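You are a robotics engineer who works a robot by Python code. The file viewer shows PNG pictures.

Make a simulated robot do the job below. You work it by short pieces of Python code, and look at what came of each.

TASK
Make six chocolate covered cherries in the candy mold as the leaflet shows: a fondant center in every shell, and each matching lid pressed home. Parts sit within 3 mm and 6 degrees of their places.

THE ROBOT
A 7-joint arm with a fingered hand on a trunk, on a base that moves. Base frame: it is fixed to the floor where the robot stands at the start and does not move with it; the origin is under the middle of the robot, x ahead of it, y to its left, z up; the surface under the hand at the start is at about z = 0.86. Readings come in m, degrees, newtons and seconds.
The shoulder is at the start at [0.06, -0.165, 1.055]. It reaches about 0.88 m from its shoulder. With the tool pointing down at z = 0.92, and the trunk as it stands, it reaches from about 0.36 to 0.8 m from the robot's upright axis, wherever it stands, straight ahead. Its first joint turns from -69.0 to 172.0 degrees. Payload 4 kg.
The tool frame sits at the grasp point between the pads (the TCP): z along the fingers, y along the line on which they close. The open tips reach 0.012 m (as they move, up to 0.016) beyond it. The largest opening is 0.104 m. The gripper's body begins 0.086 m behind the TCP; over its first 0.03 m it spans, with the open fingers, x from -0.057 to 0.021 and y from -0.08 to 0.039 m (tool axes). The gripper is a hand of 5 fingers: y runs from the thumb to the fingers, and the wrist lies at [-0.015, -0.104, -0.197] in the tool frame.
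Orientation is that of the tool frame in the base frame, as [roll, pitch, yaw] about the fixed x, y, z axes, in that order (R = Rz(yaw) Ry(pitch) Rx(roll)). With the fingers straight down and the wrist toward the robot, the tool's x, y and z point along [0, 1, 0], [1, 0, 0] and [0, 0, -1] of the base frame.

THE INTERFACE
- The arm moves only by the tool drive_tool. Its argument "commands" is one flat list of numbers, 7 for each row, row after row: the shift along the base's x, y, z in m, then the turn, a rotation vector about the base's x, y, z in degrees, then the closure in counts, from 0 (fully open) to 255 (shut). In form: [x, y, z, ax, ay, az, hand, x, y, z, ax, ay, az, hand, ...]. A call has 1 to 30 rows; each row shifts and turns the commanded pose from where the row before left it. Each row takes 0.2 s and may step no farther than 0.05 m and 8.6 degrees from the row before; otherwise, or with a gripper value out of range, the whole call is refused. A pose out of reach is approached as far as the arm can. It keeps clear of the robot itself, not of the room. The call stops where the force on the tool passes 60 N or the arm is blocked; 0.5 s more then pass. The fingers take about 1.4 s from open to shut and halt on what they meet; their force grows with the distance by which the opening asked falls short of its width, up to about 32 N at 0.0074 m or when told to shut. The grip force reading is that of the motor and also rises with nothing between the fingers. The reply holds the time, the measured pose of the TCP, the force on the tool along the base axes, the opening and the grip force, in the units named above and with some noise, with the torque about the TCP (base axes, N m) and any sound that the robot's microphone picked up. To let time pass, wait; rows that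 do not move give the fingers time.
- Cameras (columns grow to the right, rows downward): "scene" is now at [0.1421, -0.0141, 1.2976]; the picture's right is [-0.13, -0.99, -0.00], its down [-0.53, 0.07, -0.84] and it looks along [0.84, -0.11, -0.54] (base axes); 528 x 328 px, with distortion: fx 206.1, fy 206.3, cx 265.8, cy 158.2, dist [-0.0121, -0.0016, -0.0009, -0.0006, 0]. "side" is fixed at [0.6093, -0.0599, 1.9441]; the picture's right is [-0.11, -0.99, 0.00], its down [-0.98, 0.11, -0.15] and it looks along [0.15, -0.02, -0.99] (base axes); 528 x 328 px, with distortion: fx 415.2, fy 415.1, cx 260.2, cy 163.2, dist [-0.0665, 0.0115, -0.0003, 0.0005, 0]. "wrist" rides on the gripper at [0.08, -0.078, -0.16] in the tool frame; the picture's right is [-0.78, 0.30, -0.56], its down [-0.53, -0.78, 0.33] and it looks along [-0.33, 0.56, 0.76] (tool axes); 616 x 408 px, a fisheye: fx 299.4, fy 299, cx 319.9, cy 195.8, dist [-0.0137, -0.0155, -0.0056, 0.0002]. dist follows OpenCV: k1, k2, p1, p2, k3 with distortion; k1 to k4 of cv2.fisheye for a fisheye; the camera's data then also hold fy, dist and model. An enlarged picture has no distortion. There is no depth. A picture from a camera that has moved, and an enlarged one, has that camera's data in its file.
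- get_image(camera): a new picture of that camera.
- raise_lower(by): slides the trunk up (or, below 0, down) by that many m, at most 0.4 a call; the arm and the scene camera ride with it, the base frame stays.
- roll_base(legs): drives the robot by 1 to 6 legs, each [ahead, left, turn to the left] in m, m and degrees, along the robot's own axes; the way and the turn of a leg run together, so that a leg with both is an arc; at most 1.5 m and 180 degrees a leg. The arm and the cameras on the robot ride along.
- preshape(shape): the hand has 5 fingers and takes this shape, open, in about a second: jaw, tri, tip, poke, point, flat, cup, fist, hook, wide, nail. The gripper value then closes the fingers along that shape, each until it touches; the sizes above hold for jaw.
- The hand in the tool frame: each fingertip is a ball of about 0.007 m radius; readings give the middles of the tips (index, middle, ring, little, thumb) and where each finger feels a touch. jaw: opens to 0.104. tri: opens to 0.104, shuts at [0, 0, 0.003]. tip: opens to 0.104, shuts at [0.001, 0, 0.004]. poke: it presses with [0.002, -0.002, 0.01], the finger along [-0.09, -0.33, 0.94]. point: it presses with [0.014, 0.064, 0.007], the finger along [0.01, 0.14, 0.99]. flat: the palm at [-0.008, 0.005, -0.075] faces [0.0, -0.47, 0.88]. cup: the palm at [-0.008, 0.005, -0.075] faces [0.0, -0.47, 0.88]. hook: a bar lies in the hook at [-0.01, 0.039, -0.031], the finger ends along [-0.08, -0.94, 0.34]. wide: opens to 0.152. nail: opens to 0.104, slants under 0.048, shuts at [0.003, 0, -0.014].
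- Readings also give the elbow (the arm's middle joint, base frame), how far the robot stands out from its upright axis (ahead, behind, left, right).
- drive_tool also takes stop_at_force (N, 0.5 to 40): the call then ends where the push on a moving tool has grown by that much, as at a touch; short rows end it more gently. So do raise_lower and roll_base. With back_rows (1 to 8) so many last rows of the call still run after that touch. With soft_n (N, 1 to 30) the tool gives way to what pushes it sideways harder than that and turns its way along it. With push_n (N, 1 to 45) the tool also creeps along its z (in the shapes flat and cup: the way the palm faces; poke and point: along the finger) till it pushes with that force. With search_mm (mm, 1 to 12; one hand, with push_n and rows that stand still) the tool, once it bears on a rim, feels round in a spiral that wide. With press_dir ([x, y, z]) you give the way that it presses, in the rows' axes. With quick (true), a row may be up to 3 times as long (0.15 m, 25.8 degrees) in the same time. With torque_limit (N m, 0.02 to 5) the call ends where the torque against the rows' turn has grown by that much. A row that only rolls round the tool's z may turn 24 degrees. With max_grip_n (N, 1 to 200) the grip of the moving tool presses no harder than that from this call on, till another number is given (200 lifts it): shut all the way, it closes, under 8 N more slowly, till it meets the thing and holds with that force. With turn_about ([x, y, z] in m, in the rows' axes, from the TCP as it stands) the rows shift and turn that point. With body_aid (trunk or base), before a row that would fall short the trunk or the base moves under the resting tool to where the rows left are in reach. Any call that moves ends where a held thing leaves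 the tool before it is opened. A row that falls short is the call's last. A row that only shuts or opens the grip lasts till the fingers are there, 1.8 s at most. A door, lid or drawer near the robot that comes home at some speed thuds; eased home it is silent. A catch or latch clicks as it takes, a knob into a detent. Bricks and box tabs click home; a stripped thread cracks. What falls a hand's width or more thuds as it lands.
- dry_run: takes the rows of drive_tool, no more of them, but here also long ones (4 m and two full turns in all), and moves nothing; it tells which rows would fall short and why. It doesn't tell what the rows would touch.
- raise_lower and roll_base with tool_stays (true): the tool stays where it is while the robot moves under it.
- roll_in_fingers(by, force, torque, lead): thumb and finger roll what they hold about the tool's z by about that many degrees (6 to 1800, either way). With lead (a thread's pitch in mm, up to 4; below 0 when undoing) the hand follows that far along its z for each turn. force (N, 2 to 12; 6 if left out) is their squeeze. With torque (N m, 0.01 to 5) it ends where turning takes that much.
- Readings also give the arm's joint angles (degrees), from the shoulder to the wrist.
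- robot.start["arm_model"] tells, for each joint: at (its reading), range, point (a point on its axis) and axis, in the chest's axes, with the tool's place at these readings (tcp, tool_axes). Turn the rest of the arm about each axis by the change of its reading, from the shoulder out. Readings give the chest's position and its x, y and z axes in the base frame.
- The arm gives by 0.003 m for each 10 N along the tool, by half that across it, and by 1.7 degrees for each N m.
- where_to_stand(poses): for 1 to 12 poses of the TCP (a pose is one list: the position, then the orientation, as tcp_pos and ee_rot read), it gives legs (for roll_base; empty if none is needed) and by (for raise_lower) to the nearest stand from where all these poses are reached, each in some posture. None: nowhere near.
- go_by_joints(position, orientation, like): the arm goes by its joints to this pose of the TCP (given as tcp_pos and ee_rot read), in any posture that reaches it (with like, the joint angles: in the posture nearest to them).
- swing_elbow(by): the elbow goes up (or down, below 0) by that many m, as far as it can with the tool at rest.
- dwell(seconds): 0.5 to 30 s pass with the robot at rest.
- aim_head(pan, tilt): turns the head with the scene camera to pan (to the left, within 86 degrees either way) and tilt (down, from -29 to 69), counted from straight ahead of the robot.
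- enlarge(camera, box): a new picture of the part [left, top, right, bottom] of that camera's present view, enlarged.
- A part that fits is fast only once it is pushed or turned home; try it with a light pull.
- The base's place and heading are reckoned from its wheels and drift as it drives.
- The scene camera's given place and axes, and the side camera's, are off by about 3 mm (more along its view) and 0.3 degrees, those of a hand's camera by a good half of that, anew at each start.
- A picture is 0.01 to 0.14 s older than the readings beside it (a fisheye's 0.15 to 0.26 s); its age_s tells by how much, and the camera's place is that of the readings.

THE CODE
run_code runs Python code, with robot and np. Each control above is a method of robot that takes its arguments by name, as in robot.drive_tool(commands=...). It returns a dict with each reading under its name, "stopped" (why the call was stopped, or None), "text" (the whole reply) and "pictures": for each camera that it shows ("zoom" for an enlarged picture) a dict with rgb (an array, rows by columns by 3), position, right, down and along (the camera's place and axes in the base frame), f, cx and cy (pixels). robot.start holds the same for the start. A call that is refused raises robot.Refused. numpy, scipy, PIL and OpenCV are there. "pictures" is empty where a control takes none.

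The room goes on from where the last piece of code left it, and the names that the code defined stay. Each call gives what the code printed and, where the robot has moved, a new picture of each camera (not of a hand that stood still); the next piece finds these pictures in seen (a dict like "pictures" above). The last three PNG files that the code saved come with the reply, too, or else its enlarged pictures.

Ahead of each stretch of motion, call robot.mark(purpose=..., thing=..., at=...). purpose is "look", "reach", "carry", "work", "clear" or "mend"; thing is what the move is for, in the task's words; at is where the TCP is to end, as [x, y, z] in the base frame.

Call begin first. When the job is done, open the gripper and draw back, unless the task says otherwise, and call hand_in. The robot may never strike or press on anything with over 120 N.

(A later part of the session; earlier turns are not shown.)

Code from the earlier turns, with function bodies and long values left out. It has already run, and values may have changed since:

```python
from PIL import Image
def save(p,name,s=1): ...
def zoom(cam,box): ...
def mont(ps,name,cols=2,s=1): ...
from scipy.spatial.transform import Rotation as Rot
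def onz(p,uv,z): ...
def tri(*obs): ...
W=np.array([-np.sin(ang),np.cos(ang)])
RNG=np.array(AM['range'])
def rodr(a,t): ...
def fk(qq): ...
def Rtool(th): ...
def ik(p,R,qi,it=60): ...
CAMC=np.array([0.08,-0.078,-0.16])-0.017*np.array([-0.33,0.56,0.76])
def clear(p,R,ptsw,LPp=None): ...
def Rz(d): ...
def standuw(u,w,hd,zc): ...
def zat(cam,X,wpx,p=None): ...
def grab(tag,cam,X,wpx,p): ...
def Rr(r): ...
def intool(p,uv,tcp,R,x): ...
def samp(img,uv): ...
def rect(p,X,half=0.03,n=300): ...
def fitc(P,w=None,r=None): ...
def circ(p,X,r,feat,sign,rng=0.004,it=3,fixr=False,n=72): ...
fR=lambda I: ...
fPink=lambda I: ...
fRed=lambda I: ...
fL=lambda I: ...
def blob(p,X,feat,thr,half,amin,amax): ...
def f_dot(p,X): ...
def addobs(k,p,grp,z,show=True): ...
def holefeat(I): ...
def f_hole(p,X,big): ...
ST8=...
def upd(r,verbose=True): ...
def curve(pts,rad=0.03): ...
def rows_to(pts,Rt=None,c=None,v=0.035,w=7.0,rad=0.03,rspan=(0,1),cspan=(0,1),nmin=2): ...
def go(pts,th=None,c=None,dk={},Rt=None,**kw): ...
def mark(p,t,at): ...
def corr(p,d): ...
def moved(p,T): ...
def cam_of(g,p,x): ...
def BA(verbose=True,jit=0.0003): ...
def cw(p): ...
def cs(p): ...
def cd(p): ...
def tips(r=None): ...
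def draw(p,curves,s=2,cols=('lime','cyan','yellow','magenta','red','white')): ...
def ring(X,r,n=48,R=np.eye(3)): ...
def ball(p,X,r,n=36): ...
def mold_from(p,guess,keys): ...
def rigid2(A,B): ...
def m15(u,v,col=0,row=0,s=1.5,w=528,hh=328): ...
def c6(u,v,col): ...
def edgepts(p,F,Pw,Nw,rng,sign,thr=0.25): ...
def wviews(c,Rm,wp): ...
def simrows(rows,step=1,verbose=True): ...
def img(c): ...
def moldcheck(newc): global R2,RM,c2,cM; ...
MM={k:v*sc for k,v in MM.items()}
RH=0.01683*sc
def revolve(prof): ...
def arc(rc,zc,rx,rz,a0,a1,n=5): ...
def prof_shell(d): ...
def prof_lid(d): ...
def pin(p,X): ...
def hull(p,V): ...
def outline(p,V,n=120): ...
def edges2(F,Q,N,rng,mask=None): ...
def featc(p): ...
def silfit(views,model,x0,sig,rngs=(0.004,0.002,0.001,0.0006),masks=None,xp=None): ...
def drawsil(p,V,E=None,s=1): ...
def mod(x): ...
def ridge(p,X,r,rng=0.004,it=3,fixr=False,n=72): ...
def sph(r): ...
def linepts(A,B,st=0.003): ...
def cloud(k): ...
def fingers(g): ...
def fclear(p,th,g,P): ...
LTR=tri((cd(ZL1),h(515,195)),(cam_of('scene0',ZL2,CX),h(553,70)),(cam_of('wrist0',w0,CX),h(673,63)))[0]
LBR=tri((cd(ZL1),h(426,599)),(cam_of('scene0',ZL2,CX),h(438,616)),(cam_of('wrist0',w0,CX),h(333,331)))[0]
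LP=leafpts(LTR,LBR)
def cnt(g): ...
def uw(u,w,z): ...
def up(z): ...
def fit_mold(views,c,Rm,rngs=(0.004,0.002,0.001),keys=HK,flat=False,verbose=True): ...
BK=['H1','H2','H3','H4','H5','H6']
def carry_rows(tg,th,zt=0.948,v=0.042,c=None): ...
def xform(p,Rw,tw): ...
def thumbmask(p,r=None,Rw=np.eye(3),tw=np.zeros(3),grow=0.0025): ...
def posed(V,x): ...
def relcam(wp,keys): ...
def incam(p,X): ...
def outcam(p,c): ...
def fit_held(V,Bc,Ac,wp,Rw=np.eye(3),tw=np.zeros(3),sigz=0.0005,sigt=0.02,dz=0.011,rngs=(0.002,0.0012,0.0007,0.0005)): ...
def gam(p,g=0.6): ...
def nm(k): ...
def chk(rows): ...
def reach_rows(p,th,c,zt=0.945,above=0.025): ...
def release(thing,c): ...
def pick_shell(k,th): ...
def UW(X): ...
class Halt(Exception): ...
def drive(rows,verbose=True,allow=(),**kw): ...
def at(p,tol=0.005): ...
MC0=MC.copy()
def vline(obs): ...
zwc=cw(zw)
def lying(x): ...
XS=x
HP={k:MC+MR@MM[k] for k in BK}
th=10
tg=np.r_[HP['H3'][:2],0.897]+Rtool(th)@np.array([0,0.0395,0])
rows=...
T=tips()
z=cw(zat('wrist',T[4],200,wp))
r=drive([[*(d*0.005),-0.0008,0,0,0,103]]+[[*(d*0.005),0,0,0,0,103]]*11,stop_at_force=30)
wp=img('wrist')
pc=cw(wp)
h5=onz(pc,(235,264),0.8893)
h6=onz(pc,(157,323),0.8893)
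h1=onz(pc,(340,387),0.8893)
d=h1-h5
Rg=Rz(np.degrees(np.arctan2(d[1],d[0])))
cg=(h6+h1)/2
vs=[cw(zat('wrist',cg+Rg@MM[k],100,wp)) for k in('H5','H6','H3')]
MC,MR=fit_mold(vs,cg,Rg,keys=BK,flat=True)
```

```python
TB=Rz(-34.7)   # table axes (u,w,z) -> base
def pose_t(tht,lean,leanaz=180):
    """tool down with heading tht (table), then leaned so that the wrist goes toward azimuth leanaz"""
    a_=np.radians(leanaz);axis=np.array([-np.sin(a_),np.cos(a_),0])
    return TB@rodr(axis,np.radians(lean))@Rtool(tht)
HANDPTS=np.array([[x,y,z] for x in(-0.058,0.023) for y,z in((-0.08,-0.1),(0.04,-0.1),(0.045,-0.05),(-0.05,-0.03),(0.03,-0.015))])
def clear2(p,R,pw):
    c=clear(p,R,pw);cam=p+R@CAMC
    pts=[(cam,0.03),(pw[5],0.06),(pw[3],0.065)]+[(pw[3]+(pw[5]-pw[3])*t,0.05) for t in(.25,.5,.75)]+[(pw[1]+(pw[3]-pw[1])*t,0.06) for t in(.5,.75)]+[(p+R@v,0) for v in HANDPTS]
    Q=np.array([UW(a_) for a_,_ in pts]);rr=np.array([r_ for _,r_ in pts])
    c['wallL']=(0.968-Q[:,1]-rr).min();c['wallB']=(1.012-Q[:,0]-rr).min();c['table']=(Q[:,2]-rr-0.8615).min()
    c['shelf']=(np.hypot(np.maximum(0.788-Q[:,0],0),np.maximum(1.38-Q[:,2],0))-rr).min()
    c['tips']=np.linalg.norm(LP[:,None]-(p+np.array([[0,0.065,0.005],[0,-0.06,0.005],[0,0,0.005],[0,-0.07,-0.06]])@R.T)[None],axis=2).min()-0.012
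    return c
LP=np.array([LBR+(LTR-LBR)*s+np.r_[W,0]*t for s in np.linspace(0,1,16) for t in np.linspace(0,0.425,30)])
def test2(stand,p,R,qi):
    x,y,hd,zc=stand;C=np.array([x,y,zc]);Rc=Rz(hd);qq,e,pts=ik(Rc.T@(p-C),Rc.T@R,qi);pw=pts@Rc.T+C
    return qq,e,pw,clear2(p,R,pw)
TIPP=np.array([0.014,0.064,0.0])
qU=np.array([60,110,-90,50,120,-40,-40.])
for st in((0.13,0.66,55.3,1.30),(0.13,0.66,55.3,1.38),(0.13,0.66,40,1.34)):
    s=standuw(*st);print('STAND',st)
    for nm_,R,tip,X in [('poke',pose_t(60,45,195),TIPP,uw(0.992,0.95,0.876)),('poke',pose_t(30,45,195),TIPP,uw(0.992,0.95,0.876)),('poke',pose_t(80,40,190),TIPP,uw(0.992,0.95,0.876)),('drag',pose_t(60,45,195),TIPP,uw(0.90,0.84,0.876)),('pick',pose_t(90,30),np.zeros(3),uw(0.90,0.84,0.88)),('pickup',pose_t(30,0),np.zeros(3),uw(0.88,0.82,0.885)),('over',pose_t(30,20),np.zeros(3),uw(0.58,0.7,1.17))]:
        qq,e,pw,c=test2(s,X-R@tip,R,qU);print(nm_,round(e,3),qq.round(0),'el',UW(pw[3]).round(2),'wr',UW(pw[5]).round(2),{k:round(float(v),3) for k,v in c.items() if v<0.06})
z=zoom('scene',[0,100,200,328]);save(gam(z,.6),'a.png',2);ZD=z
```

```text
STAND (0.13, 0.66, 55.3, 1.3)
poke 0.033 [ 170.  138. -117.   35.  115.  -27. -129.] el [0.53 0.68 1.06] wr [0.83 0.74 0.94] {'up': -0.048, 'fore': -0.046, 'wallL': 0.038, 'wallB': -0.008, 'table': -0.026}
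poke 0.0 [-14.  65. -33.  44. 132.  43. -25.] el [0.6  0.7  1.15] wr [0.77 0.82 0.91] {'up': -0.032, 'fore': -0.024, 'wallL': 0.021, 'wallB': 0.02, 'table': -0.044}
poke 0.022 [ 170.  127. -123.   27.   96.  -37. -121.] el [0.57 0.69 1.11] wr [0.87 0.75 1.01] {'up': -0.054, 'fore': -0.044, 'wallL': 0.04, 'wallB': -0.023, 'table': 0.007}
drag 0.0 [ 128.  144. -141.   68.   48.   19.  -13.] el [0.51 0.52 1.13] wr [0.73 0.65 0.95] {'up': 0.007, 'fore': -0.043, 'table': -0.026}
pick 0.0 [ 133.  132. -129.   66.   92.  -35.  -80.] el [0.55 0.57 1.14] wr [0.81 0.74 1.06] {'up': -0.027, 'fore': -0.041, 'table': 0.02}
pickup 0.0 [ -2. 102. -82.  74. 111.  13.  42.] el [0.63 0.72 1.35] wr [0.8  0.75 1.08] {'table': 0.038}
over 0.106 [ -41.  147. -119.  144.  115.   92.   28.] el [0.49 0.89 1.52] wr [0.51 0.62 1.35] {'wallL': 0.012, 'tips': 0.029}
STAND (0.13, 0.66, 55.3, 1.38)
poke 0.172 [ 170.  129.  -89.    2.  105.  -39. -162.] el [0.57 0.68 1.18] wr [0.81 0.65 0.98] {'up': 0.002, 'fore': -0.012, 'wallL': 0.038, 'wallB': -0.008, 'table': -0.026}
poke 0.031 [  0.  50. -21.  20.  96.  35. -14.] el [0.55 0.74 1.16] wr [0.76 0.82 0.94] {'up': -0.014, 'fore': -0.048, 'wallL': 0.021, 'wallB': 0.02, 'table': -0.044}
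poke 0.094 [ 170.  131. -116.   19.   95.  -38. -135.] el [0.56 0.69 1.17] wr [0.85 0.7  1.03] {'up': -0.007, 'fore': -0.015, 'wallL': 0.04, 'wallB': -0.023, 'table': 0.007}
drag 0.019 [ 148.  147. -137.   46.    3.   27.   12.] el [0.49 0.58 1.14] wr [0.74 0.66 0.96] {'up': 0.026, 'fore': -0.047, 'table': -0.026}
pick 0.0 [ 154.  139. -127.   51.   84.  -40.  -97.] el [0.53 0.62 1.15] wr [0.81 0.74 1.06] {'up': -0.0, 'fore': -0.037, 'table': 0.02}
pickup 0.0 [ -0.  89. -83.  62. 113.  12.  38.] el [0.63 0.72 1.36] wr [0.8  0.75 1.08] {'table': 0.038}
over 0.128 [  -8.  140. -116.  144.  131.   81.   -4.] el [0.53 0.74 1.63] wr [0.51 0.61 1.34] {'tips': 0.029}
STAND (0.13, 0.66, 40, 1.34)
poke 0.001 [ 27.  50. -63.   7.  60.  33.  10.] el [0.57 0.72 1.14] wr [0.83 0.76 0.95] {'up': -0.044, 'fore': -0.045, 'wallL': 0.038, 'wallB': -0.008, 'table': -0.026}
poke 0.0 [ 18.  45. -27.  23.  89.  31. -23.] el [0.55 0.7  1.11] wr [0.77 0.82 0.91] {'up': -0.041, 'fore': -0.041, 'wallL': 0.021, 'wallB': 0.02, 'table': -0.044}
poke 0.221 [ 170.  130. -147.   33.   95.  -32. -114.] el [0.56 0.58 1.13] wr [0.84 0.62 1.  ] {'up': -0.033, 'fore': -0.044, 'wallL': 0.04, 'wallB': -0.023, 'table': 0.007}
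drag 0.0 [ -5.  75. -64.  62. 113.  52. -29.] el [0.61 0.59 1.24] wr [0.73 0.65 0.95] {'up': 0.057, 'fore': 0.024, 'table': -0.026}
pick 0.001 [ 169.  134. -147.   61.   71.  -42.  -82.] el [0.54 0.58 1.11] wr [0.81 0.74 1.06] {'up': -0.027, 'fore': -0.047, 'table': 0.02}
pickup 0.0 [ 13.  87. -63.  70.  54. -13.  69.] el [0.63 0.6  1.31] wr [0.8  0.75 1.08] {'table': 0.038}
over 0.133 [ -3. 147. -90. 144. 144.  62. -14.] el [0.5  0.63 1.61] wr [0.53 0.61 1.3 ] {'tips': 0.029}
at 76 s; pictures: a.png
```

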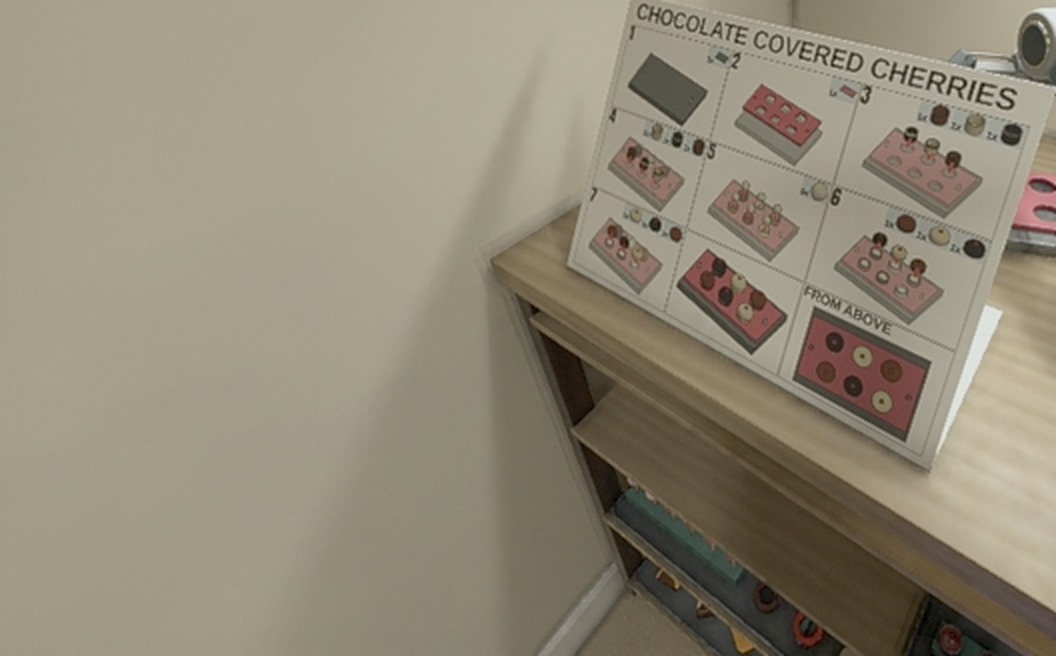

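```python
def ikup(p,R,qi,it=80,zdir=np.array([0,0,1.]),k1=0.3):
    qq=np.array(qi,float)
    for k in range(it):
        t,Rr_,pts,axs=fk(qq)
        e=np.r_[p-t,0.3*Rot.from_matrix(R@Rr_.T).as_rotvec()]
        J=np.vstack([np.cross(axs,t-pts).T,0.3*axs.T]);Jp=J.T@np.linalg.inv(J@J.T+1e-4*np.eye(6))
        g=np.zeros(7);g[:3]=np.cross(axs[:3],pts[3]-pts[:3])@zdir*2.0;g[0]-=k1*np.radians(qq[0]-10)*0.2;g*=(k<it-12)
        dq=Jp@e+(np.eye(7)-Jp@J)@g;dq*=min(1,0.2/np.abs(dq).max());qq=np.clip(qq+np.degrees(dq),RNG[:,0],RNG[:,1])
    t,Rr_,pts,axs=fk(qq);return qq,np.linalg.norm(np.r_[p-t,0.3*Rot.from_matrix(R@Rr_.T).as_rotvec()]),pts
def test3(stand,p,R,qi):
    x,y,hd,zc=stand;C=np.array([x,y,zc]);Rc=Rz(hd);qq,e,pts=ikup(Rc.T@(p-C),Rc.T@R,qi);pw=pts@Rc.T+C
    return qq,e,pw,clear2(p,R,pw)
HANDPTS=np.array([[-0.058,-0.03,-0.1],[-0.058,0.02,-0.08],[0.023,-0.08,-0.1],[-0.058,-0.08,-0.11],[0.023,0.04,-0.09],[-0.05,0.035,-0.05],[-0.05,0.0,-0.04],[-0.035,0.04,-0.04],[-0.018,0.045,-0.035],[0.02,-0.05,-0.04],[0,-0.01,-0.012]])
qU=np.array([0,95,-80,55,90,-30,0.])
for zc in(1.2,1.28,1.35):
    s=standuw(0.135,0.68,55.3,zc);print('STAND',zc)
    for nm_,R,tip,X in [('poke70',pose_t(70,42,185),TIPP,uw(0.997,0.95,0.872)),('poke80',pose_t(80,42,185),TIPP,uw(0.997,0.95,0.872)),('poke90',pose_t(90,42,185),TIPP,uw(0.997,0.95,0.872)),('drag',pose_t(80,42,185),TIPP,uw(0.92,0.86,0.872)),('pick',pose_t(90,30),np.zeros(3),uw(0.92,0.86,0.88)),('pickup',pose_t(45,0),np.zeros(3),uw(0.92,0.86,0.885))]:
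        qq,e,pw,c=test3(s,X-R@tip,R,qU);print(nm_,round(e,3),qq.round(0),'el',UW(pw[3]).round(2),'wr',UW(pw[5]).round(2),{k:round(float(v),3) for k,v in c.items() if v<0.09})
```

```text
STAND 1.2
poke70 0.0 [  28.   98. -104.   61.  110.   33.  -11.] el [0.64 0.72 1.23] wr [0.85 0.77 0.99] {'up': 0.037, 'fore': 0.059, 'wallL': 0.042, 'wallB': 0.01, 'table': 0.004}
poke80 0.0 [  4.  98. -87.  55.  96.  34.   1.] el [0.64 0.74 1.23] wr [0.87 0.77 1.01] {'up': 0.039, 'fore': 0.064, 'wallL': 0.045, 'wallB': 0.001, 'table': 0.016}
poke90 0.0 [  1.  97. -83.  48.  77.  35.  12.] el [0.64 0.74 1.22] wr [0.89 0.77 1.03] {'up': 0.034, 'fore': 0.063, 'wallL': 0.04, 'wallB': -0.007, 'table': 0.024}
drag 0.0 [  18.  108. -111.   79.  109.   49.  -17.] el [0.63 0.7  1.28] wr [0.79 0.68 1.01] {'up': 0.082, 'fore': 0.071, 'wallB': 0.078, 'table': 0.016}
pick 0.0 [ -0. 110. -87.  73.  79.  35.  13.] el [0.62 0.74 1.3 ] wr [0.83 0.76 1.06] {'wallL': 0.063, 'wallB': 0.069, 'table': 0.029}
pickup 0.0 [  46.  111. -101.   67.  164.  -18.  -43.] el [0.62 0.66 1.27] wr [0.86 0.78 1.08] {'up': 0.073, 'fore': 0.09, 'wallL': 0.063, 'wallB': 0.032, 'table': 0.035}
STAND 1.28
poke70 0.0 [  49.   81. -147.   46.  123.   42.   -2.] el [0.63 0.77 1.23] wr [0.85 0.77 0.99] {'up': 0.05, 'fore': 0.057, 'wallL': 0.042, 'wallB': 0.01, 'table': 0.004}
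poke80 0.0 [  23.   83. -112.   40.  100.   37.    3.] el [0.63 0.75 1.23] wr [0.87 0.77 1.01] {'up': 0.049, 'fore': 0.06, 'wallL': 0.045, 'wallB': 0.001, 'table': 0.016}
poke90 0.0 [  14.   82. -100.   32.   78.   37.   14.] el [0.63 0.75 1.22] wr [0.89 0.77 1.03] {'up': 0.04, 'fore': 0.055, 'wallL': 0.04, 'wallB': -0.007, 'table': 0.024}
drag 0.0 [  36.   95. -132.   69.  114.   52.  -18.] el [0.64 0.72 1.29] wr [0.79 0.68 1.01] {'fore': 0.078, 'wallB': 0.078, 'table': 0.016}
pick 0.0 [  4.  98. -89.  64.  81.  34.   8.] el [0.64 0.74 1.31] wr [0.83 0.76 1.06] {'wallL': 0.063, 'wallB': 0.069, 'table': 0.029}
pickup 0.0 [  77.  104. -131.   59.  164.  -16.  -48.] el [0.63 0.67 1.28] wr [0.86 0.78 1.08] {'wallL': 0.063, 'wallB': 0.032, 'table': 0.035}
STAND 1.35
poke70 0.076 [  4.  66. -84.  20. -82. -34. 172.] el [0.6  0.75 1.2 ] wr [0.85 0.77 0.99] {'up': 0.014, 'fore': 0.018, 'wallL': 0.042, 'wallB': 0.01, 'table': 0.004}
poke80 0.007 [  6.  65. -95.  12.  87.  37.  18.] el [0.6  0.75 1.19] wr [0.86 0.77 1.01] {'up': 0.007, 'fore': 0.013, 'wallL': 0.045, 'wallB': 0.001, 'table': 0.016}
poke90 0.017 [  7.  63. -80.   5.  53.  39.  28.] el [0.59 0.76 1.18] wr [0.88 0.78 1.04] {'up': 0.0, 'fore': 0.008, 'wallL': 0.04, 'wallB': -0.007, 'table': 0.024}
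drag 0.0 [  31.   77. -147.   55.  131.   61.   -9.] el [0.63 0.77 1.27] wr [0.79 0.68 1.01] {'fore': 0.066, 'wallB': 0.078, 'table': 0.016}
pick 0.0 [ 11.  86. -98.  52.  82.  35.   8.] el [0.64 0.74 1.31] wr [0.83 0.76 1.06] {'wallL': 0.063, 'wallB': 0.069, 'table': 0.029}
pickup 0.001 [-54.  75.   4.  47. 164. -17. -55.] el [0.63 0.68 1.29] wr [0.86 0.78 1.08] {'wallL': 0.063, 'wallB': 0.032, 'table': 0.035}
at 76 s; pictures: none, as the robot has not moved
```

```python
ZC=1.265;S1=(0.2427,0.2264,5.77,ZC);S2=standuw(0.135,0.675,55.3,ZC);print(S2)
Rc_=pose_t(90,40);pE=uw(0.88,0.79,1.10)
qE,e,pw,c=test3(S2,pE,Rc_,qU);print(qE.round(0),e,UW(pw[3]),{k:round(float(v),3) for k,v in c.items()})
def world(stand,qq):
    x,y,hd,zc=stand;t,R,pts,_=fk(qq);C=np.array([x,y,zc]);Rc=Rz(hd);return Rc@t+C,Rc@R,pts@Rc.T+C
def arcpose(Sa,leg,s):
    n=50;x,y,hd=Sa[:3]
    for i in range(n):
        v=Rz(hd+leg[2]*s/n/2)[:2,:2]@np.array(leg[:2])*s/n;x+=v[0];y+=v[1];hd+=leg[2]*s/n
    return (x,y,hd,Sa[3])
def legfor(Sa,Sb):
    dh=Sb[2]-Sa[2];d=Rz(-(Sa[2]+dh/2))[:2,:2]@(np.array(Sb[:2])-Sa[:2]);k=1 if abs(dh)<1e-3 else np.radians(dh/2)/np.sin(np.radians(dh/2));return [*(d*k),dh]
print('check first roll',arcpose((0.0023,-0.0023,0.1,1),[0.25,0.215,6],1))
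leg=legfor(S1,S2);print(leg)
def support(hd,az,r=0.13): a_=np.radians(az-hd);return (0.24-r)*(abs(np.cos(a_))+abs(np.sin(a_)))+r
for s in np.linspace(0,1,9):
    S=arcpose(S1,leg,s);p_,R_,pw=world(S,qE);c=clear2(p_,R_,pw);b_=UW(np.array(S[:3]))
    print(round(s,2),b_.round(3),'gap table',round(0.40-b_[0]-support(S[2],-34.7),3),'wall',round(0.95-b_[1]-support(S[2],55.3),3),'tcp',UW(p_).round(2),'el',UW(pw[3]).round(2),{k:round(float(v),3) for k,v in c.items() if v<0.1})
pS,RS,_=world(S1,qE);print(pS,UW(pS),Rot.from_matrix(RS).as_euler('xyz',degrees=True))
pA=uw(0.70,0.15,0.98);rows=rows_to([up(0.95),uw(0.79,0.3,0.96),pA],Rtool(20),0);w_,qA=simrows(rows,verbose=False);print(w_,qA)
for s in np.linspace(0,1,9):
    p_,R_,pw=world(S1,qA+(qE-qA)*s);c=clear2(p_,R_,pw);print(UW(p_).round(2),'wr',UW(pw[5]).round(2),'el',UW(pw[3]).round(2),{k:round(float(v),3) for k,v in c.items() if v<0.1})
```

```text
(np.float64(0.49525312385496945), np.float64(0.4780944920325838), 55.3, 1.265)
[  6. 136. -98.  97.  86.  40.  -1.] 2.362880901939035e-16 [0.5474 0.7051 1.4956] {'up': 0.236, 'fore': 0.178, 'wr': 0.169, 'hand': 0.179, 'cam': 0.105, 'wallL': 0.133, 'wallB': 0.119, 'table': 0.248, 'shelf': 0.048, 'tips': 0.249}
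check first roll (np.float64(0.24019852945797793), np.float64(0.22580087048164907), 6.100000000000004, 1)
[np.float64(0.35639996808674934), np.float64(0.09129208338751005), 49.53]
0.0 [0.071 0.324 5.77 ] gap table 0.044 wall 0.341 tcp [ 0.64 -0.17  1.1 ] el [0.36 0.03 1.5 ] {}
0.12 [ 0.095  0.363 11.961] gap table 0.019 wall 0.301 tcp [ 0.72 -0.06  1.1 ] el [0.42 0.1  1.5 ] {}
0.25 [ 0.115  0.405 18.153] gap table 0.001 wall 0.261 tcp [0.78 0.05 1.1 ] el [0.46 0.18 1.5 ] {}
0.38 [ 0.131  0.448 24.344] gap table -0.012 wall 0.221 tcp [0.83 0.16 1.1 ] el [0.5  0.26 1.5 ] {}
0.5 [ 0.141  0.493 30.535] gap table -0.017 wall 0.181 tcp [0.87 0.28 1.1 ] el [0.53 0.35 1.5 ] {'shelf': 0.078}
0.62 [ 0.147  0.538 36.726] gap table -0.016 wall 0.143 tcp [0.89 0.41 1.1 ] el [0.55 0.44 1.5 ] {'shelf': 0.059}
0.75 [ 0.148  0.584 42.918] gap table -0.009 wall 0.105 tcp [0.9  0.54 1.1 ] el [0.56 0.53 1.5 ] {'wallB': 0.098, 'shelf': 0.046}
0.88 [ 0.144  0.63  49.109] gap table 0.005 wall 0.069 tcp [0.9  0.66 1.1 ] el [0.56 0.62 1.5 ] {'shelf': 0.043}
1.0 [ 0.135  0.675 55.3  ] gap table 0.025 wall 0.035 tcp [0.88 0.79 1.1 ] el [0.55 0.71 1.5 ] {'shelf': 0.048}
[ 0.432  -0.5033  1.1   ] [ 0.6417 -0.1678  1.1   ] [180.    40.    95.77]
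{'up': 0.121, 'fore': 0.076, 'wr': 0.133, 'hand': 0.143, 'cam': 0.091, '-err': -0.0} [ 59. 112. -50.  93. 120. -68. -30.]
[0.7  0.15 1.2 ] wr [0.65 0.06 1.4 ] el [ 0.36 -0.07  1.34] {'shelf': 0.079}
[0.72 0.11 1.15] wr [0.65 0.04 1.35] el [ 0.35 -0.06  1.35] {'shelf': 0.078}
[0.74 0.07 1.11] wr [0.65 0.02 1.31] el [ 0.35 -0.06  1.37] {'shelf': 0.098}
[0.74 0.01 1.08] wr [ 0.63 -0.    1.27] el [ 0.34 -0.05  1.39] {}
[ 0.74 -0.04  1.06] wr [ 0.61 -0.03  1.25] el [ 0.34 -0.04  1.42] {}
[ 0.72 -0.09  1.06] wr [ 0.59 -0.06  1.23] el [ 0.34 -0.03  1.44] {}
[ 0.7  -0.13  1.06] wr [ 0.55 -0.09  1.23] el [ 0.35 -0.01  1.46] {}
[ 0.67 -0.15  1.08] wr [ 0.52 -0.12  1.24] el [0.35 0.01 1.48] {}
[ 0.64 -0.17  1.1 ] wr [ 0.49 -0.15  1.26] el [0.36 0.03 1.5 ] {}
at 76 s; pictures: none, as the robot has not moved
```

```python
mark('clear','marble slab',up(0.95))
d=np.array([np.cos(np.radians(23)),np.sin(np.radians(23))])
drive([[*(-d*0.006),0,0,0,0,103],[*(-d*0.007),0.001,0,0,0,103],[0,0,0.006,0,0,0,103]])
pA=uw(0.64,0.15,0.97);rows=rows_to([up(0.95),uw(0.80,0.3,0.96),pA],Rtool(25),60,v=0.042,rad=0.04);chk(rows)
mark('mend','dark shell',uw(0.995,0.89,0.875))
drive(rows);at(pA,0.008)
r=upd(robot.raise_lower(by=0.211));print(r['chest position'])
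r=upd(robot.preshape(shape='tip'));ST8['c']=0
Smid=standuw(0.085,0.62,55.3,ZC);leg1=legfor(S1,Smid);leg2=legfor(Smid,S2);print(leg1,leg2)
qE,e,pw,c=test3(S2,uw(0.88,0.79,1.08),Rc_,qU)
for Sa,lg in((S1,leg1),(Smid,leg2)):
  for s in np.linspace(0,1,7):
    S=arcpose(Sa,lg,s);p_,R_,pw=world(S,qE);c=clear2(p_,R_,pw);b_=UW(np.array(S[:3]))
    print(round(s,2),b_.round(3),'gap table',round(0.40-b_[0]-support(S[2],-34.7),3),'wall',round(0.95-b_[1]-support(S[2],55.3),3),'tcp',UW(p_).round(2),{k:round(float(v),3) for k,v in c.items() if v<0.1})
```

```text
t 76.8 tcp [1.0083, -0.0174, 0.8978] rot [-179.7, 0.1, 99.8] F [-1.0, -1.7, -3.1] gap 0.0528 gf 0.0 q [76.5, 39.6, -49.9, 56.6, 59.6, -72.5, 4.4] el [0.6057, -0.1002, 0.9991] STOP: None
   > touch: [-, -, -, -, [0.0043, -0.0249, 0.0036]]
   > joints allow a turn about the tool's z of: [90.0, -40.0]
rows 15 {'up': 0.136, 'fore': 0.081, 'wr': 0.131, 'hand': 0.141, 'cam': 0.093, '-err': -0.0} [ 62. 123. -57. 105. 127. -63. -37.]
t 81.3 tcp [0.6124, -0.2425, 0.9687] rot [179.9, -0.6, 115.0] F [-0.1, 0.5, 0.0] gap 0.0807 gf 0.1 q [64.7, 120.5, -57.9, 103.9, 125.3, -65.2, -34.9] el [0.2095, -0.2393, 1.1297] STOP: None
   > joints allow a turn about the tool's z of: [230.0, -70.0]
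t 84.5 tcp [0.6113, -0.242, 1.1803] rot [179.9, -0.6, 115.0] F [0.0, 0.3, 1.0] gap 0.0807 gf 0.0 q [65.1, 120.5, -58.2, 104.1, 125.0, -65.1, -34.7] el [0.2099, -0.2437, 1.3378] STOP: None
[0.2427, 0.2243, 1.2638]
t 85.4 tcp [0.6122, -0.2418, 1.1809] rot [179.9, -0.5, 115.0] F [-0.4, 0.1, 0.1] gap 0.0913 gf 0.0 q [65.1, 120.5, -58.1, 104.1, 125.0, -65.2, -34.7] el [0.2099, -0.2437, 1.3378] STOP: None
[np.float64(0.2832569580049729), np.float64(0.11436618145018712), 49.53] [np.float64(0.054999999999999986), np.float64(-0.05000000000000005), 0.0]
0.0 [0.071 0.324 5.77 ] gap table 0.044 wall 0.341 tcp [ 0.64 -0.17  1.08] {}
0.17 [ 0.091  0.371 14.025] gap table 0.024 wall 0.294 tcp [ 0.73 -0.03  1.08] {}
0.33 [ 0.104  0.42  22.28 ] gap table 0.014 wall 0.248 tcp [0.79 0.11 1.08] {}
0.5 [ 0.11   0.471 30.535] gap table 0.014 wall 0.203 tcp [0.83 0.26 1.08] {}
0.67 [ 0.109  0.521 38.79 ] gap table 0.024 wall 0.162 tcp [0.86 0.42 1.08] {'cam': 0.084, 'shelf': 0.094}
0.83 [ 0.101  0.572 47.045] gap table 0.045 wall 0.124 tcp [0.85 0.58 1.08] {'cam': 0.064, 'shelf': 0.088}
1.0 [ 0.085  0.62  55.3  ] gap table 0.075 wall 0.09 tcp [0.83 0.74 1.08] {'cam': 0.051, 'shelf': 0.097}
0.0 [ 0.085  0.62  55.3  ] gap table 0.075 wall 0.09 tcp [0.83 0.73 1.08] {'cam': 0.051, 'shelf': 0.097}
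0.17 [ 0.093  0.629 55.3  ] gap table 0.067 wall 0.081 tcp [0.84 0.74 1.08] {'cam': 0.059, 'shelf': 0.091}
0.33 [ 0.102  0.638 55.3  ] gap table 0.058 wall 0.072 tcp [0.85 0.75 1.08] {'cam': 0.067, 'shelf': 0.084}
0.5 [ 0.11   0.647 55.3  ] gap table 0.05 wall 0.063 tcp [0.86 0.76 1.08] {'cam': 0.075, 'shelf': 0.077}
0.67 [ 0.118  0.657 55.3  ] gap table 0.042 wall 0.053 tcp [0.86 0.77 1.08] {'cam': 0.083, 'shelf': 0.071}
0.83 [ 0.127  0.666 55.3  ] gap table 0.033 wall 0.044 tcp [0.87 0.78 1.08] {'cam': 0.091, 'shelf': 0.064}
1.0 [ 0.135  0.675 55.3  ] gap table 0.025 wall 0.035 tcp [0.88 0.79 1.08] {'cam': 0.099, 'shelf': 0.059}
at 86 s; pictures: scene, wrist, side
```

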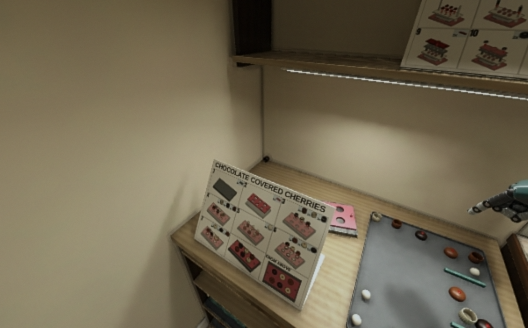

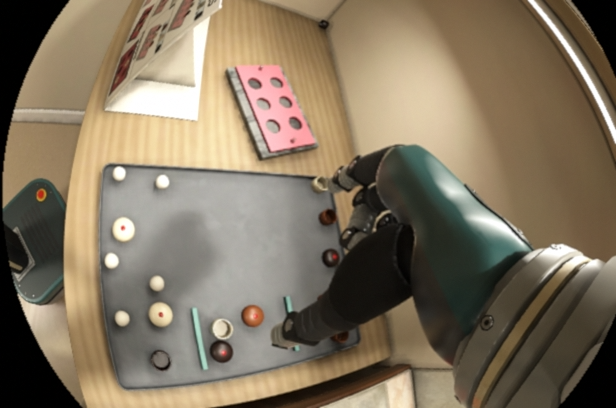

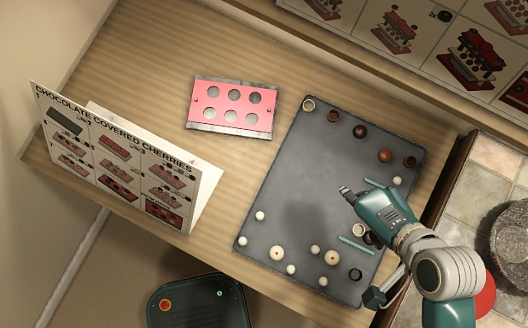

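```python
wp=img('wrist');bp=img('scene');ap=img('side')
sv=[cd(zat('side',MC+MR@np.array([d,0,0]),80,ap)) for d in(-0.055,0.055)];wv=[cw(zat('wrist',MC,130,wp))]
MC,MR=fit_mold(sv,MC,MR,keys=BK,flat=True);print('from start',(MC-MC0)*1e3);fit_mold(sv+wv,MC,MR,keys=BK)
v1=cs(zat('scene',XS[:3],36,bp));v2=cw(zat('wrist',XS[:3],50,wp))
x,inf=silfit([v1,v2,zwc],lambda x:[lying(x)]*3,XS,[.02,.02,.02,.3],rngs=(0.006,0.003,0.002));print(UW(x[:3]),np.degrees(x[3])+34.7,inf['n'],inf['inl']);XS=x
def wallines():
    return [linepts(uw(0.9,0.963,0.8615),uw(1.011,0.963,0.8615),0.004),linepts(uw(1.011,0.85,0.8615),uw(1.011,0.963,0.8615),0.004),linepts(uw(1.0138,0.9703,0.8615),uw(1.0138,0.9703,0.95),0.004)]
ims=[]
for v in(v1,v2):
    o=dict(v);o['rgb']=drawsil(gam(v),lying(x),None,1);ims.append(draw(o,wallines(),1.6))
mont(ims,'a.png',2);save(wv[0],'b.png',1.5)
TRAYV={k:cd(zoom('side',bx)) for k,bx in dict(a=[290,85,430,172],b=[225,195,345,295],c=[300,185,420,300]).items()}
```

```text
mold [ 0.9387 -0.0206  0.8893] [   0.        0.     -105.0131] inl 296 347
from start [-13.0195 -24.5964   0.    ]
mold [ 0.9393 -0.0203  0.887 ] [  -0.0582    0.053  -105.0804] inl 402 587
[1.0029 0.9503 0.8712] 171.22944109520512 278 84
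at 92 s; pictures: a.png, b.png
```

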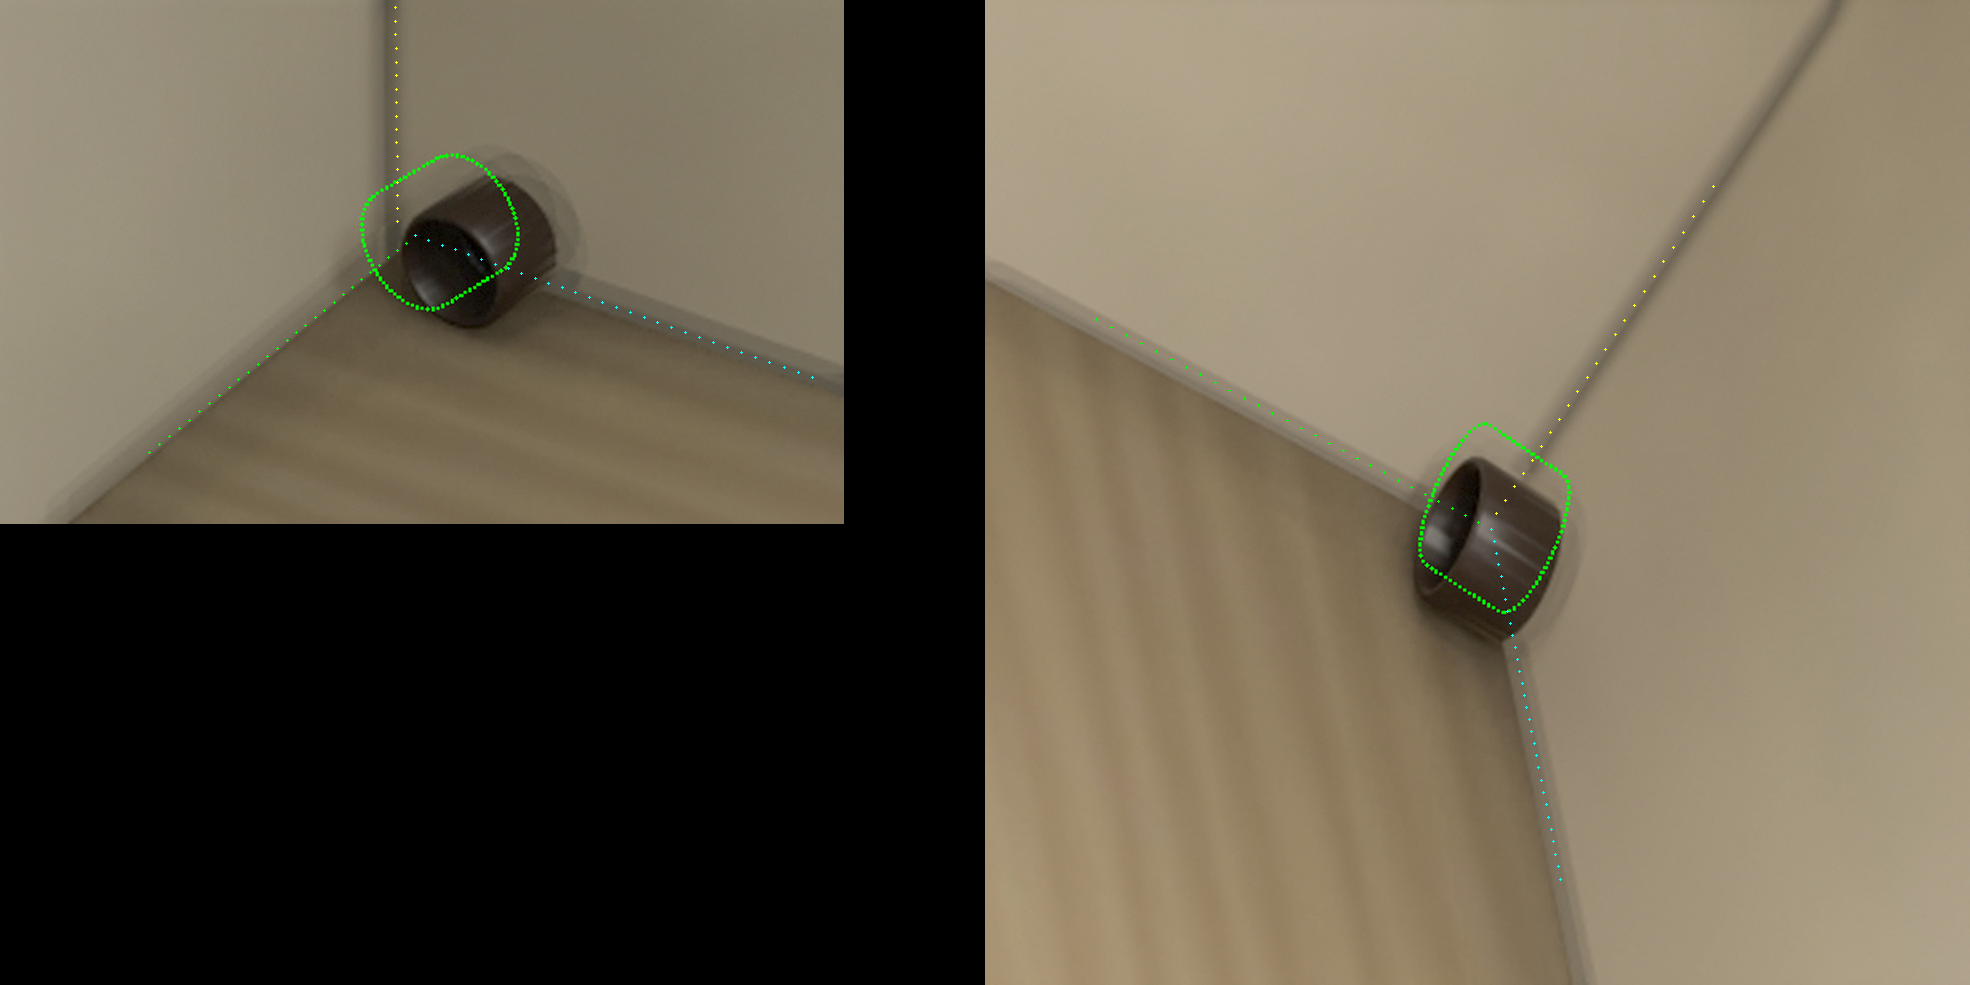

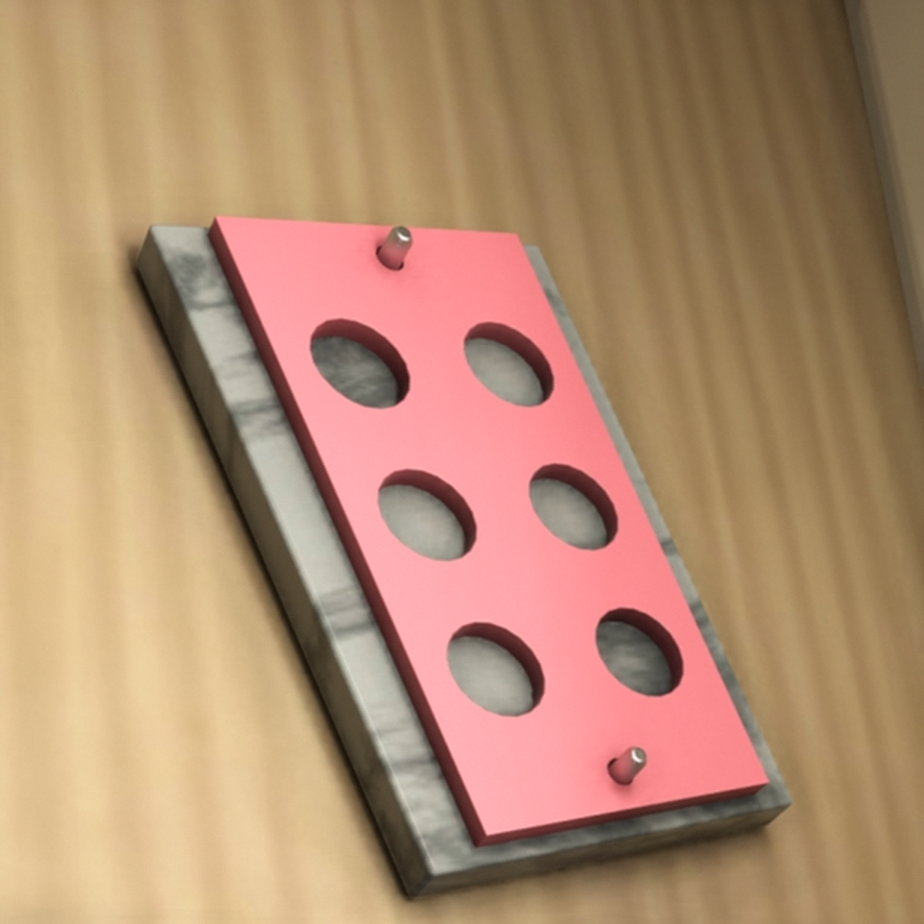

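```python
X,e=tri((v1,m15(478,252,s=1.6)),(v2,m15(1488-985,549,s=1.6)));print(UW(X),e)
x,inf=silfit([v1,v2],lambda x:[lying(x)]*2,[*X,XS[3]],[.02,.02,.02,.3],rngs=(0.004,0.003,0.002));print(UW(x[:3]),np.degrees(x[3])+34.7,inf['n'],inf['inl']);XS=x
v1b=cs(zat('scene',XS[:3],36,bp))
x,inf=silfit([v1b],lambda x:[lying(x)],XS,[.02,.02,.0001,.3],rngs=(0.006,0.003,0.002));print(UW(x[:3]),np.degrees(x[3])+34.7,inf['n'],inf['inl'])
mont([drawsil(gam(v),lying(XS),None,1.2) for v in(v1,v2,v1b)],'a.png',3)
```

```text
[0.9977 0.936  0.873 ] [0.5, 0.5]
[0.9975 0.9356 0.8727] 171.20362411182572 240 83
[0.9984 0.936  0.8727] 166.00307124978508 120 49
at 94 s; pictures: none, as the robot has not moved
```

View /workdir/runs/start0/a.png

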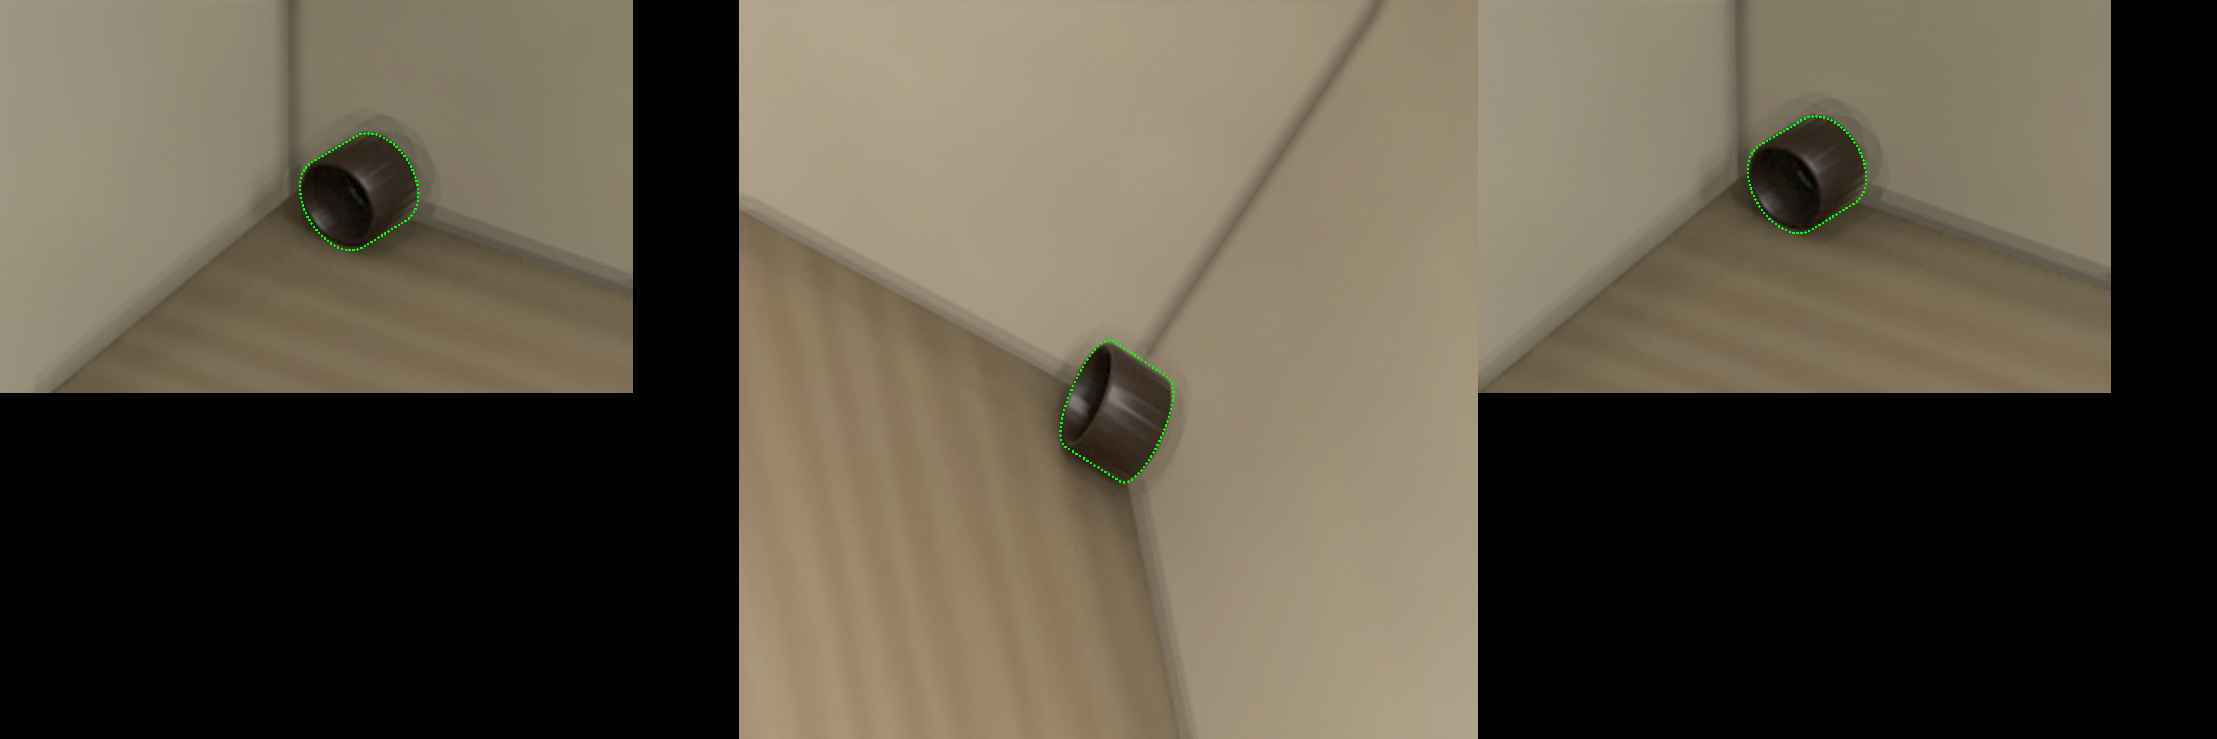

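```python
Rc_=pose_t(88,35)
qE,e,pw,c=test3(S2,uw(0.885,0.79,1.08),Rc_,qU);print(qE.round(0),e,{k:round(float(v),3) for k,v in c.items()})
pS,RS,_=world(S1,qE);eul=Rot.from_matrix(RS).as_euler('xyz',degrees=True)
mark('mend','dark shell',pS)
r=upd(robot.go_by_joints(position=[float(v) for v in pS],orientation=[float(v) for v in eul],like=[float(v) for v in qE]))
print(r['stands out'])
```

```text
[  6. 133. -98.  92.  81.  40.   8.] 2.7613689154273657e-16 {'up': 0.228, 'fore': 0.18, 'wr': 0.175, 'hand': 0.185, 'cam': 0.112, 'wallL': 0.134, 'wallB': 0.109, 'table': 0.228, 'shelf': 0.046, 'tips': 0.256}
t 97.1 tcp [0.4323, -0.5095, 1.0812] rot [178.2, 34.9, 93.2] F [-0.7, -0.2, -1.3] gap 0.093 gf 0.1 q [9.0, 134.0, -98.7, 93.0, 79.3, 39.3, 8.1] el [0.3081, -0.1899, 1.4829] STOP: None
[0.24, 0.24, 0.24, 0.78]
at 97 s; pictures: scene, wrist, side
```

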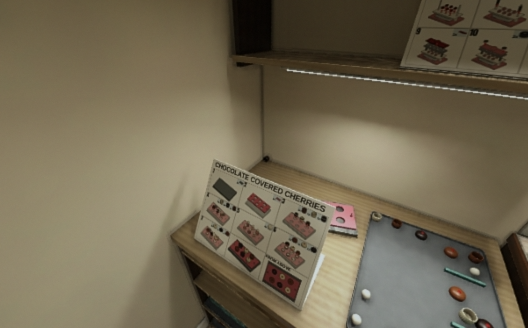

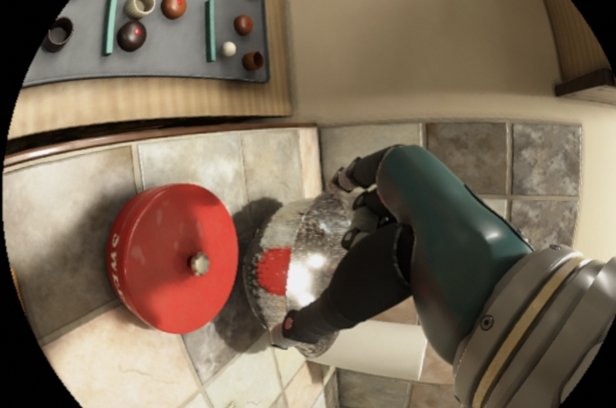

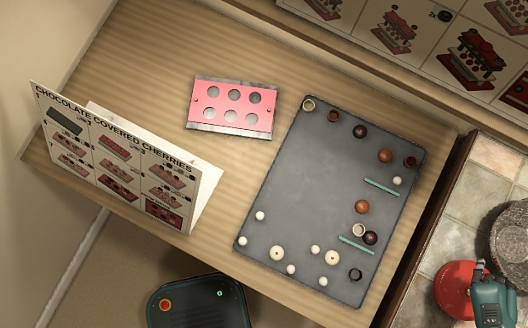

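```python
qE=np.array(ST8['r']['joint angles']);r=ST8['r'];S1=(*r['robot x, y, heading'],r['chest position'][2]);print(S1,world(S1,qE)[0],ST8['tcp'])
Smid=standuw(0.075,0.50,33,ZC);leg1=legfor(S1,Smid);leg2=legfor(Smid,S2);print(leg1,leg2)
for Sa,lg in((S1,leg1),(Smid,leg2)):
  for s in np.linspace(0,1,7):
    S=arcpose(Sa,lg,s);p_,R_,pw=world(S,qE);c=clear2(p_,R_,pw);b_=UW(np.array(S[:3]))
    print(round(s,2),b_.round(3),'gap table',round(0.40-b_[0]-support(S[2],-34.7),3),'wall',round(0.95-b_[1]-support(S[2],55.3),3),'tcp',UW(p_).round(2),{k:round(float(v),3) for k,v in c.items() if v<0.1})
z=zoom('side',[140,255,290,328]);save(gam(z,.6),'a.png',2);zb=cd(z)
```

```text
(0.2408, 0.2305, 5.7, 1.2617) [ 0.4283 -0.5032  1.0847] [ 0.4323 -0.5095  1.0812]
[np.float64(0.14660753311508523), np.float64(0.09603729326824147), 27.3] [np.float64(0.18446152511687933), np.float64(-0.025184927800530603), 22.299999999999997]
0.0 [0.067 0.327 5.7  ] gap table 0.048 wall 0.338 tcp [ 0.64 -0.17  1.08] {}
0.17 [ 0.074  0.355 10.25 ] gap table 0.041 wall 0.31 tcp [ 0.68 -0.09  1.08] {}
0.33 [ 0.079  0.384 14.8  ] gap table 0.036 wall 0.281 tcp [ 0.72 -0.02  1.08] {}
0.5 [ 0.081  0.413 19.35 ] gap table 0.035 wall 0.254 tcp [0.75 0.07 1.08] {}
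0.67 [ 0.081  0.442 23.9  ] gap table 0.037 wall 0.227 tcp [0.78 0.15 1.08] {}
0.83 [ 0.079  0.471 28.45 ] gap table 0.043 wall 0.201 tcp [0.8  0.23 1.08] {}
1.0 [ 0.075  0.5   33.   ] gap table 0.051 wall 0.176 tcp [0.81 0.32 1.08] {}
0.0 [ 0.075  0.5   33.   ] gap table 0.051 wall 0.176 tcp [0.81 0.32 1.09] {}
0.17 [ 0.09   0.527 36.717] gap table 0.041 wall 0.153 tcp [0.84 0.4  1.09] {'cam': 0.091, 'shelf': 0.092}
0.33 [ 0.103  0.556 40.433] gap table 0.033 wall 0.13 tcp [0.86 0.47 1.09] {'cam': 0.075, 'shelf': 0.08}
0.5 [ 0.114  0.585 44.15 ] gap table 0.027 wall 0.106 tcp [0.87 0.55 1.09] {'cam': 0.088, 'shelf': 0.067}
0.67 [ 0.123  0.614 47.867] gap table 0.024 wall 0.082 tcp [0.88 0.63 1.09] {'shelf': 0.056}
0.83 [ 0.13   0.644 51.583] gap table 0.023 wall 0.059 tcp [0.88 0.71 1.09] {'shelf': 0.048}
1.0 [ 0.135  0.675 55.3  ] gap table 0.025 wall 0.035 tcp [0.88 0.79 1.09] {'shelf': 0.044}
at 99 s; pictures: a.png
```

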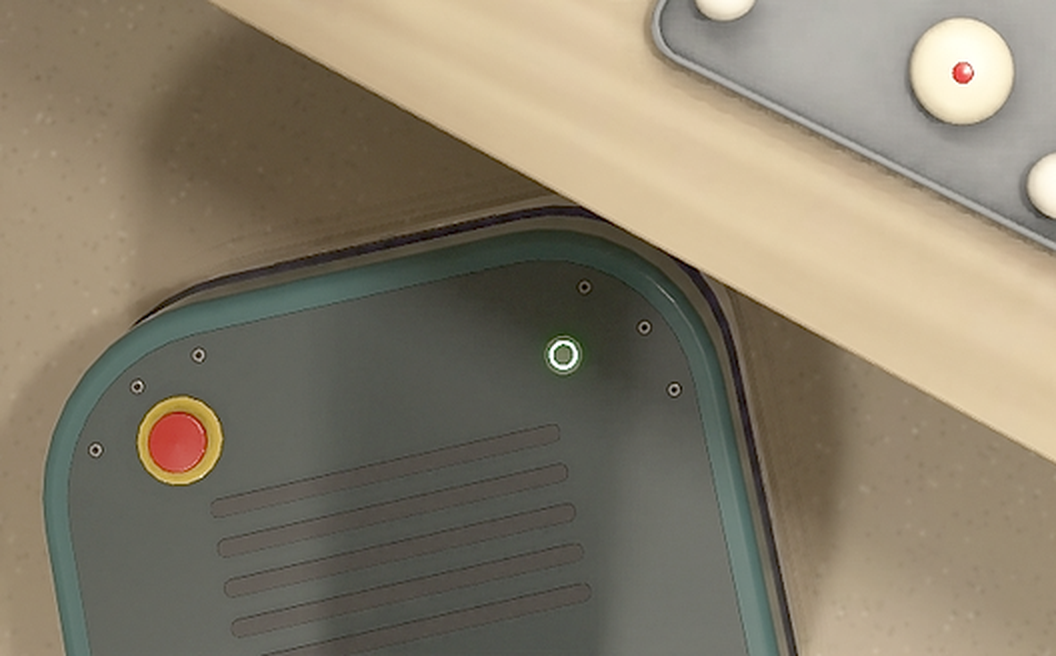

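```python
S2=standuw(0.13,0.67,55.3,ZC);leg2=legfor(Smid,S2)
mark('mend','dark shell',uw(0.88,0.785,1.08))
r=upd(robot.roll_base(legs=[[float(v) for v in leg1],[float(v) for v in leg2]]));print(r['robot x, y, heading'],UW(np.array([*r['robot x, y, heading'][:2],0])),UW(ST8['tcp']),UW(np.array(r['elbow'])))
```

```text
t 103.0 tcp [1.1805, 0.1377, 1.0787] rot [178.9, 34.9, 142.3] F [0.5, 0.3, -0.2] gap 0.093 gf 0.0 q [8.5, 134.1, -98.3, 93.1, 79.1, 38.9, 8.6] el [0.8565, 0.2557, 1.4814] STOP: None
[0.5, 0.482, 54.8] [0.1367 0.6809 0.    ] [0.8922 0.7852 1.0787] [0.5586 0.6978 1.4814]
at 103 s; pictures: scene, wrist, side
```

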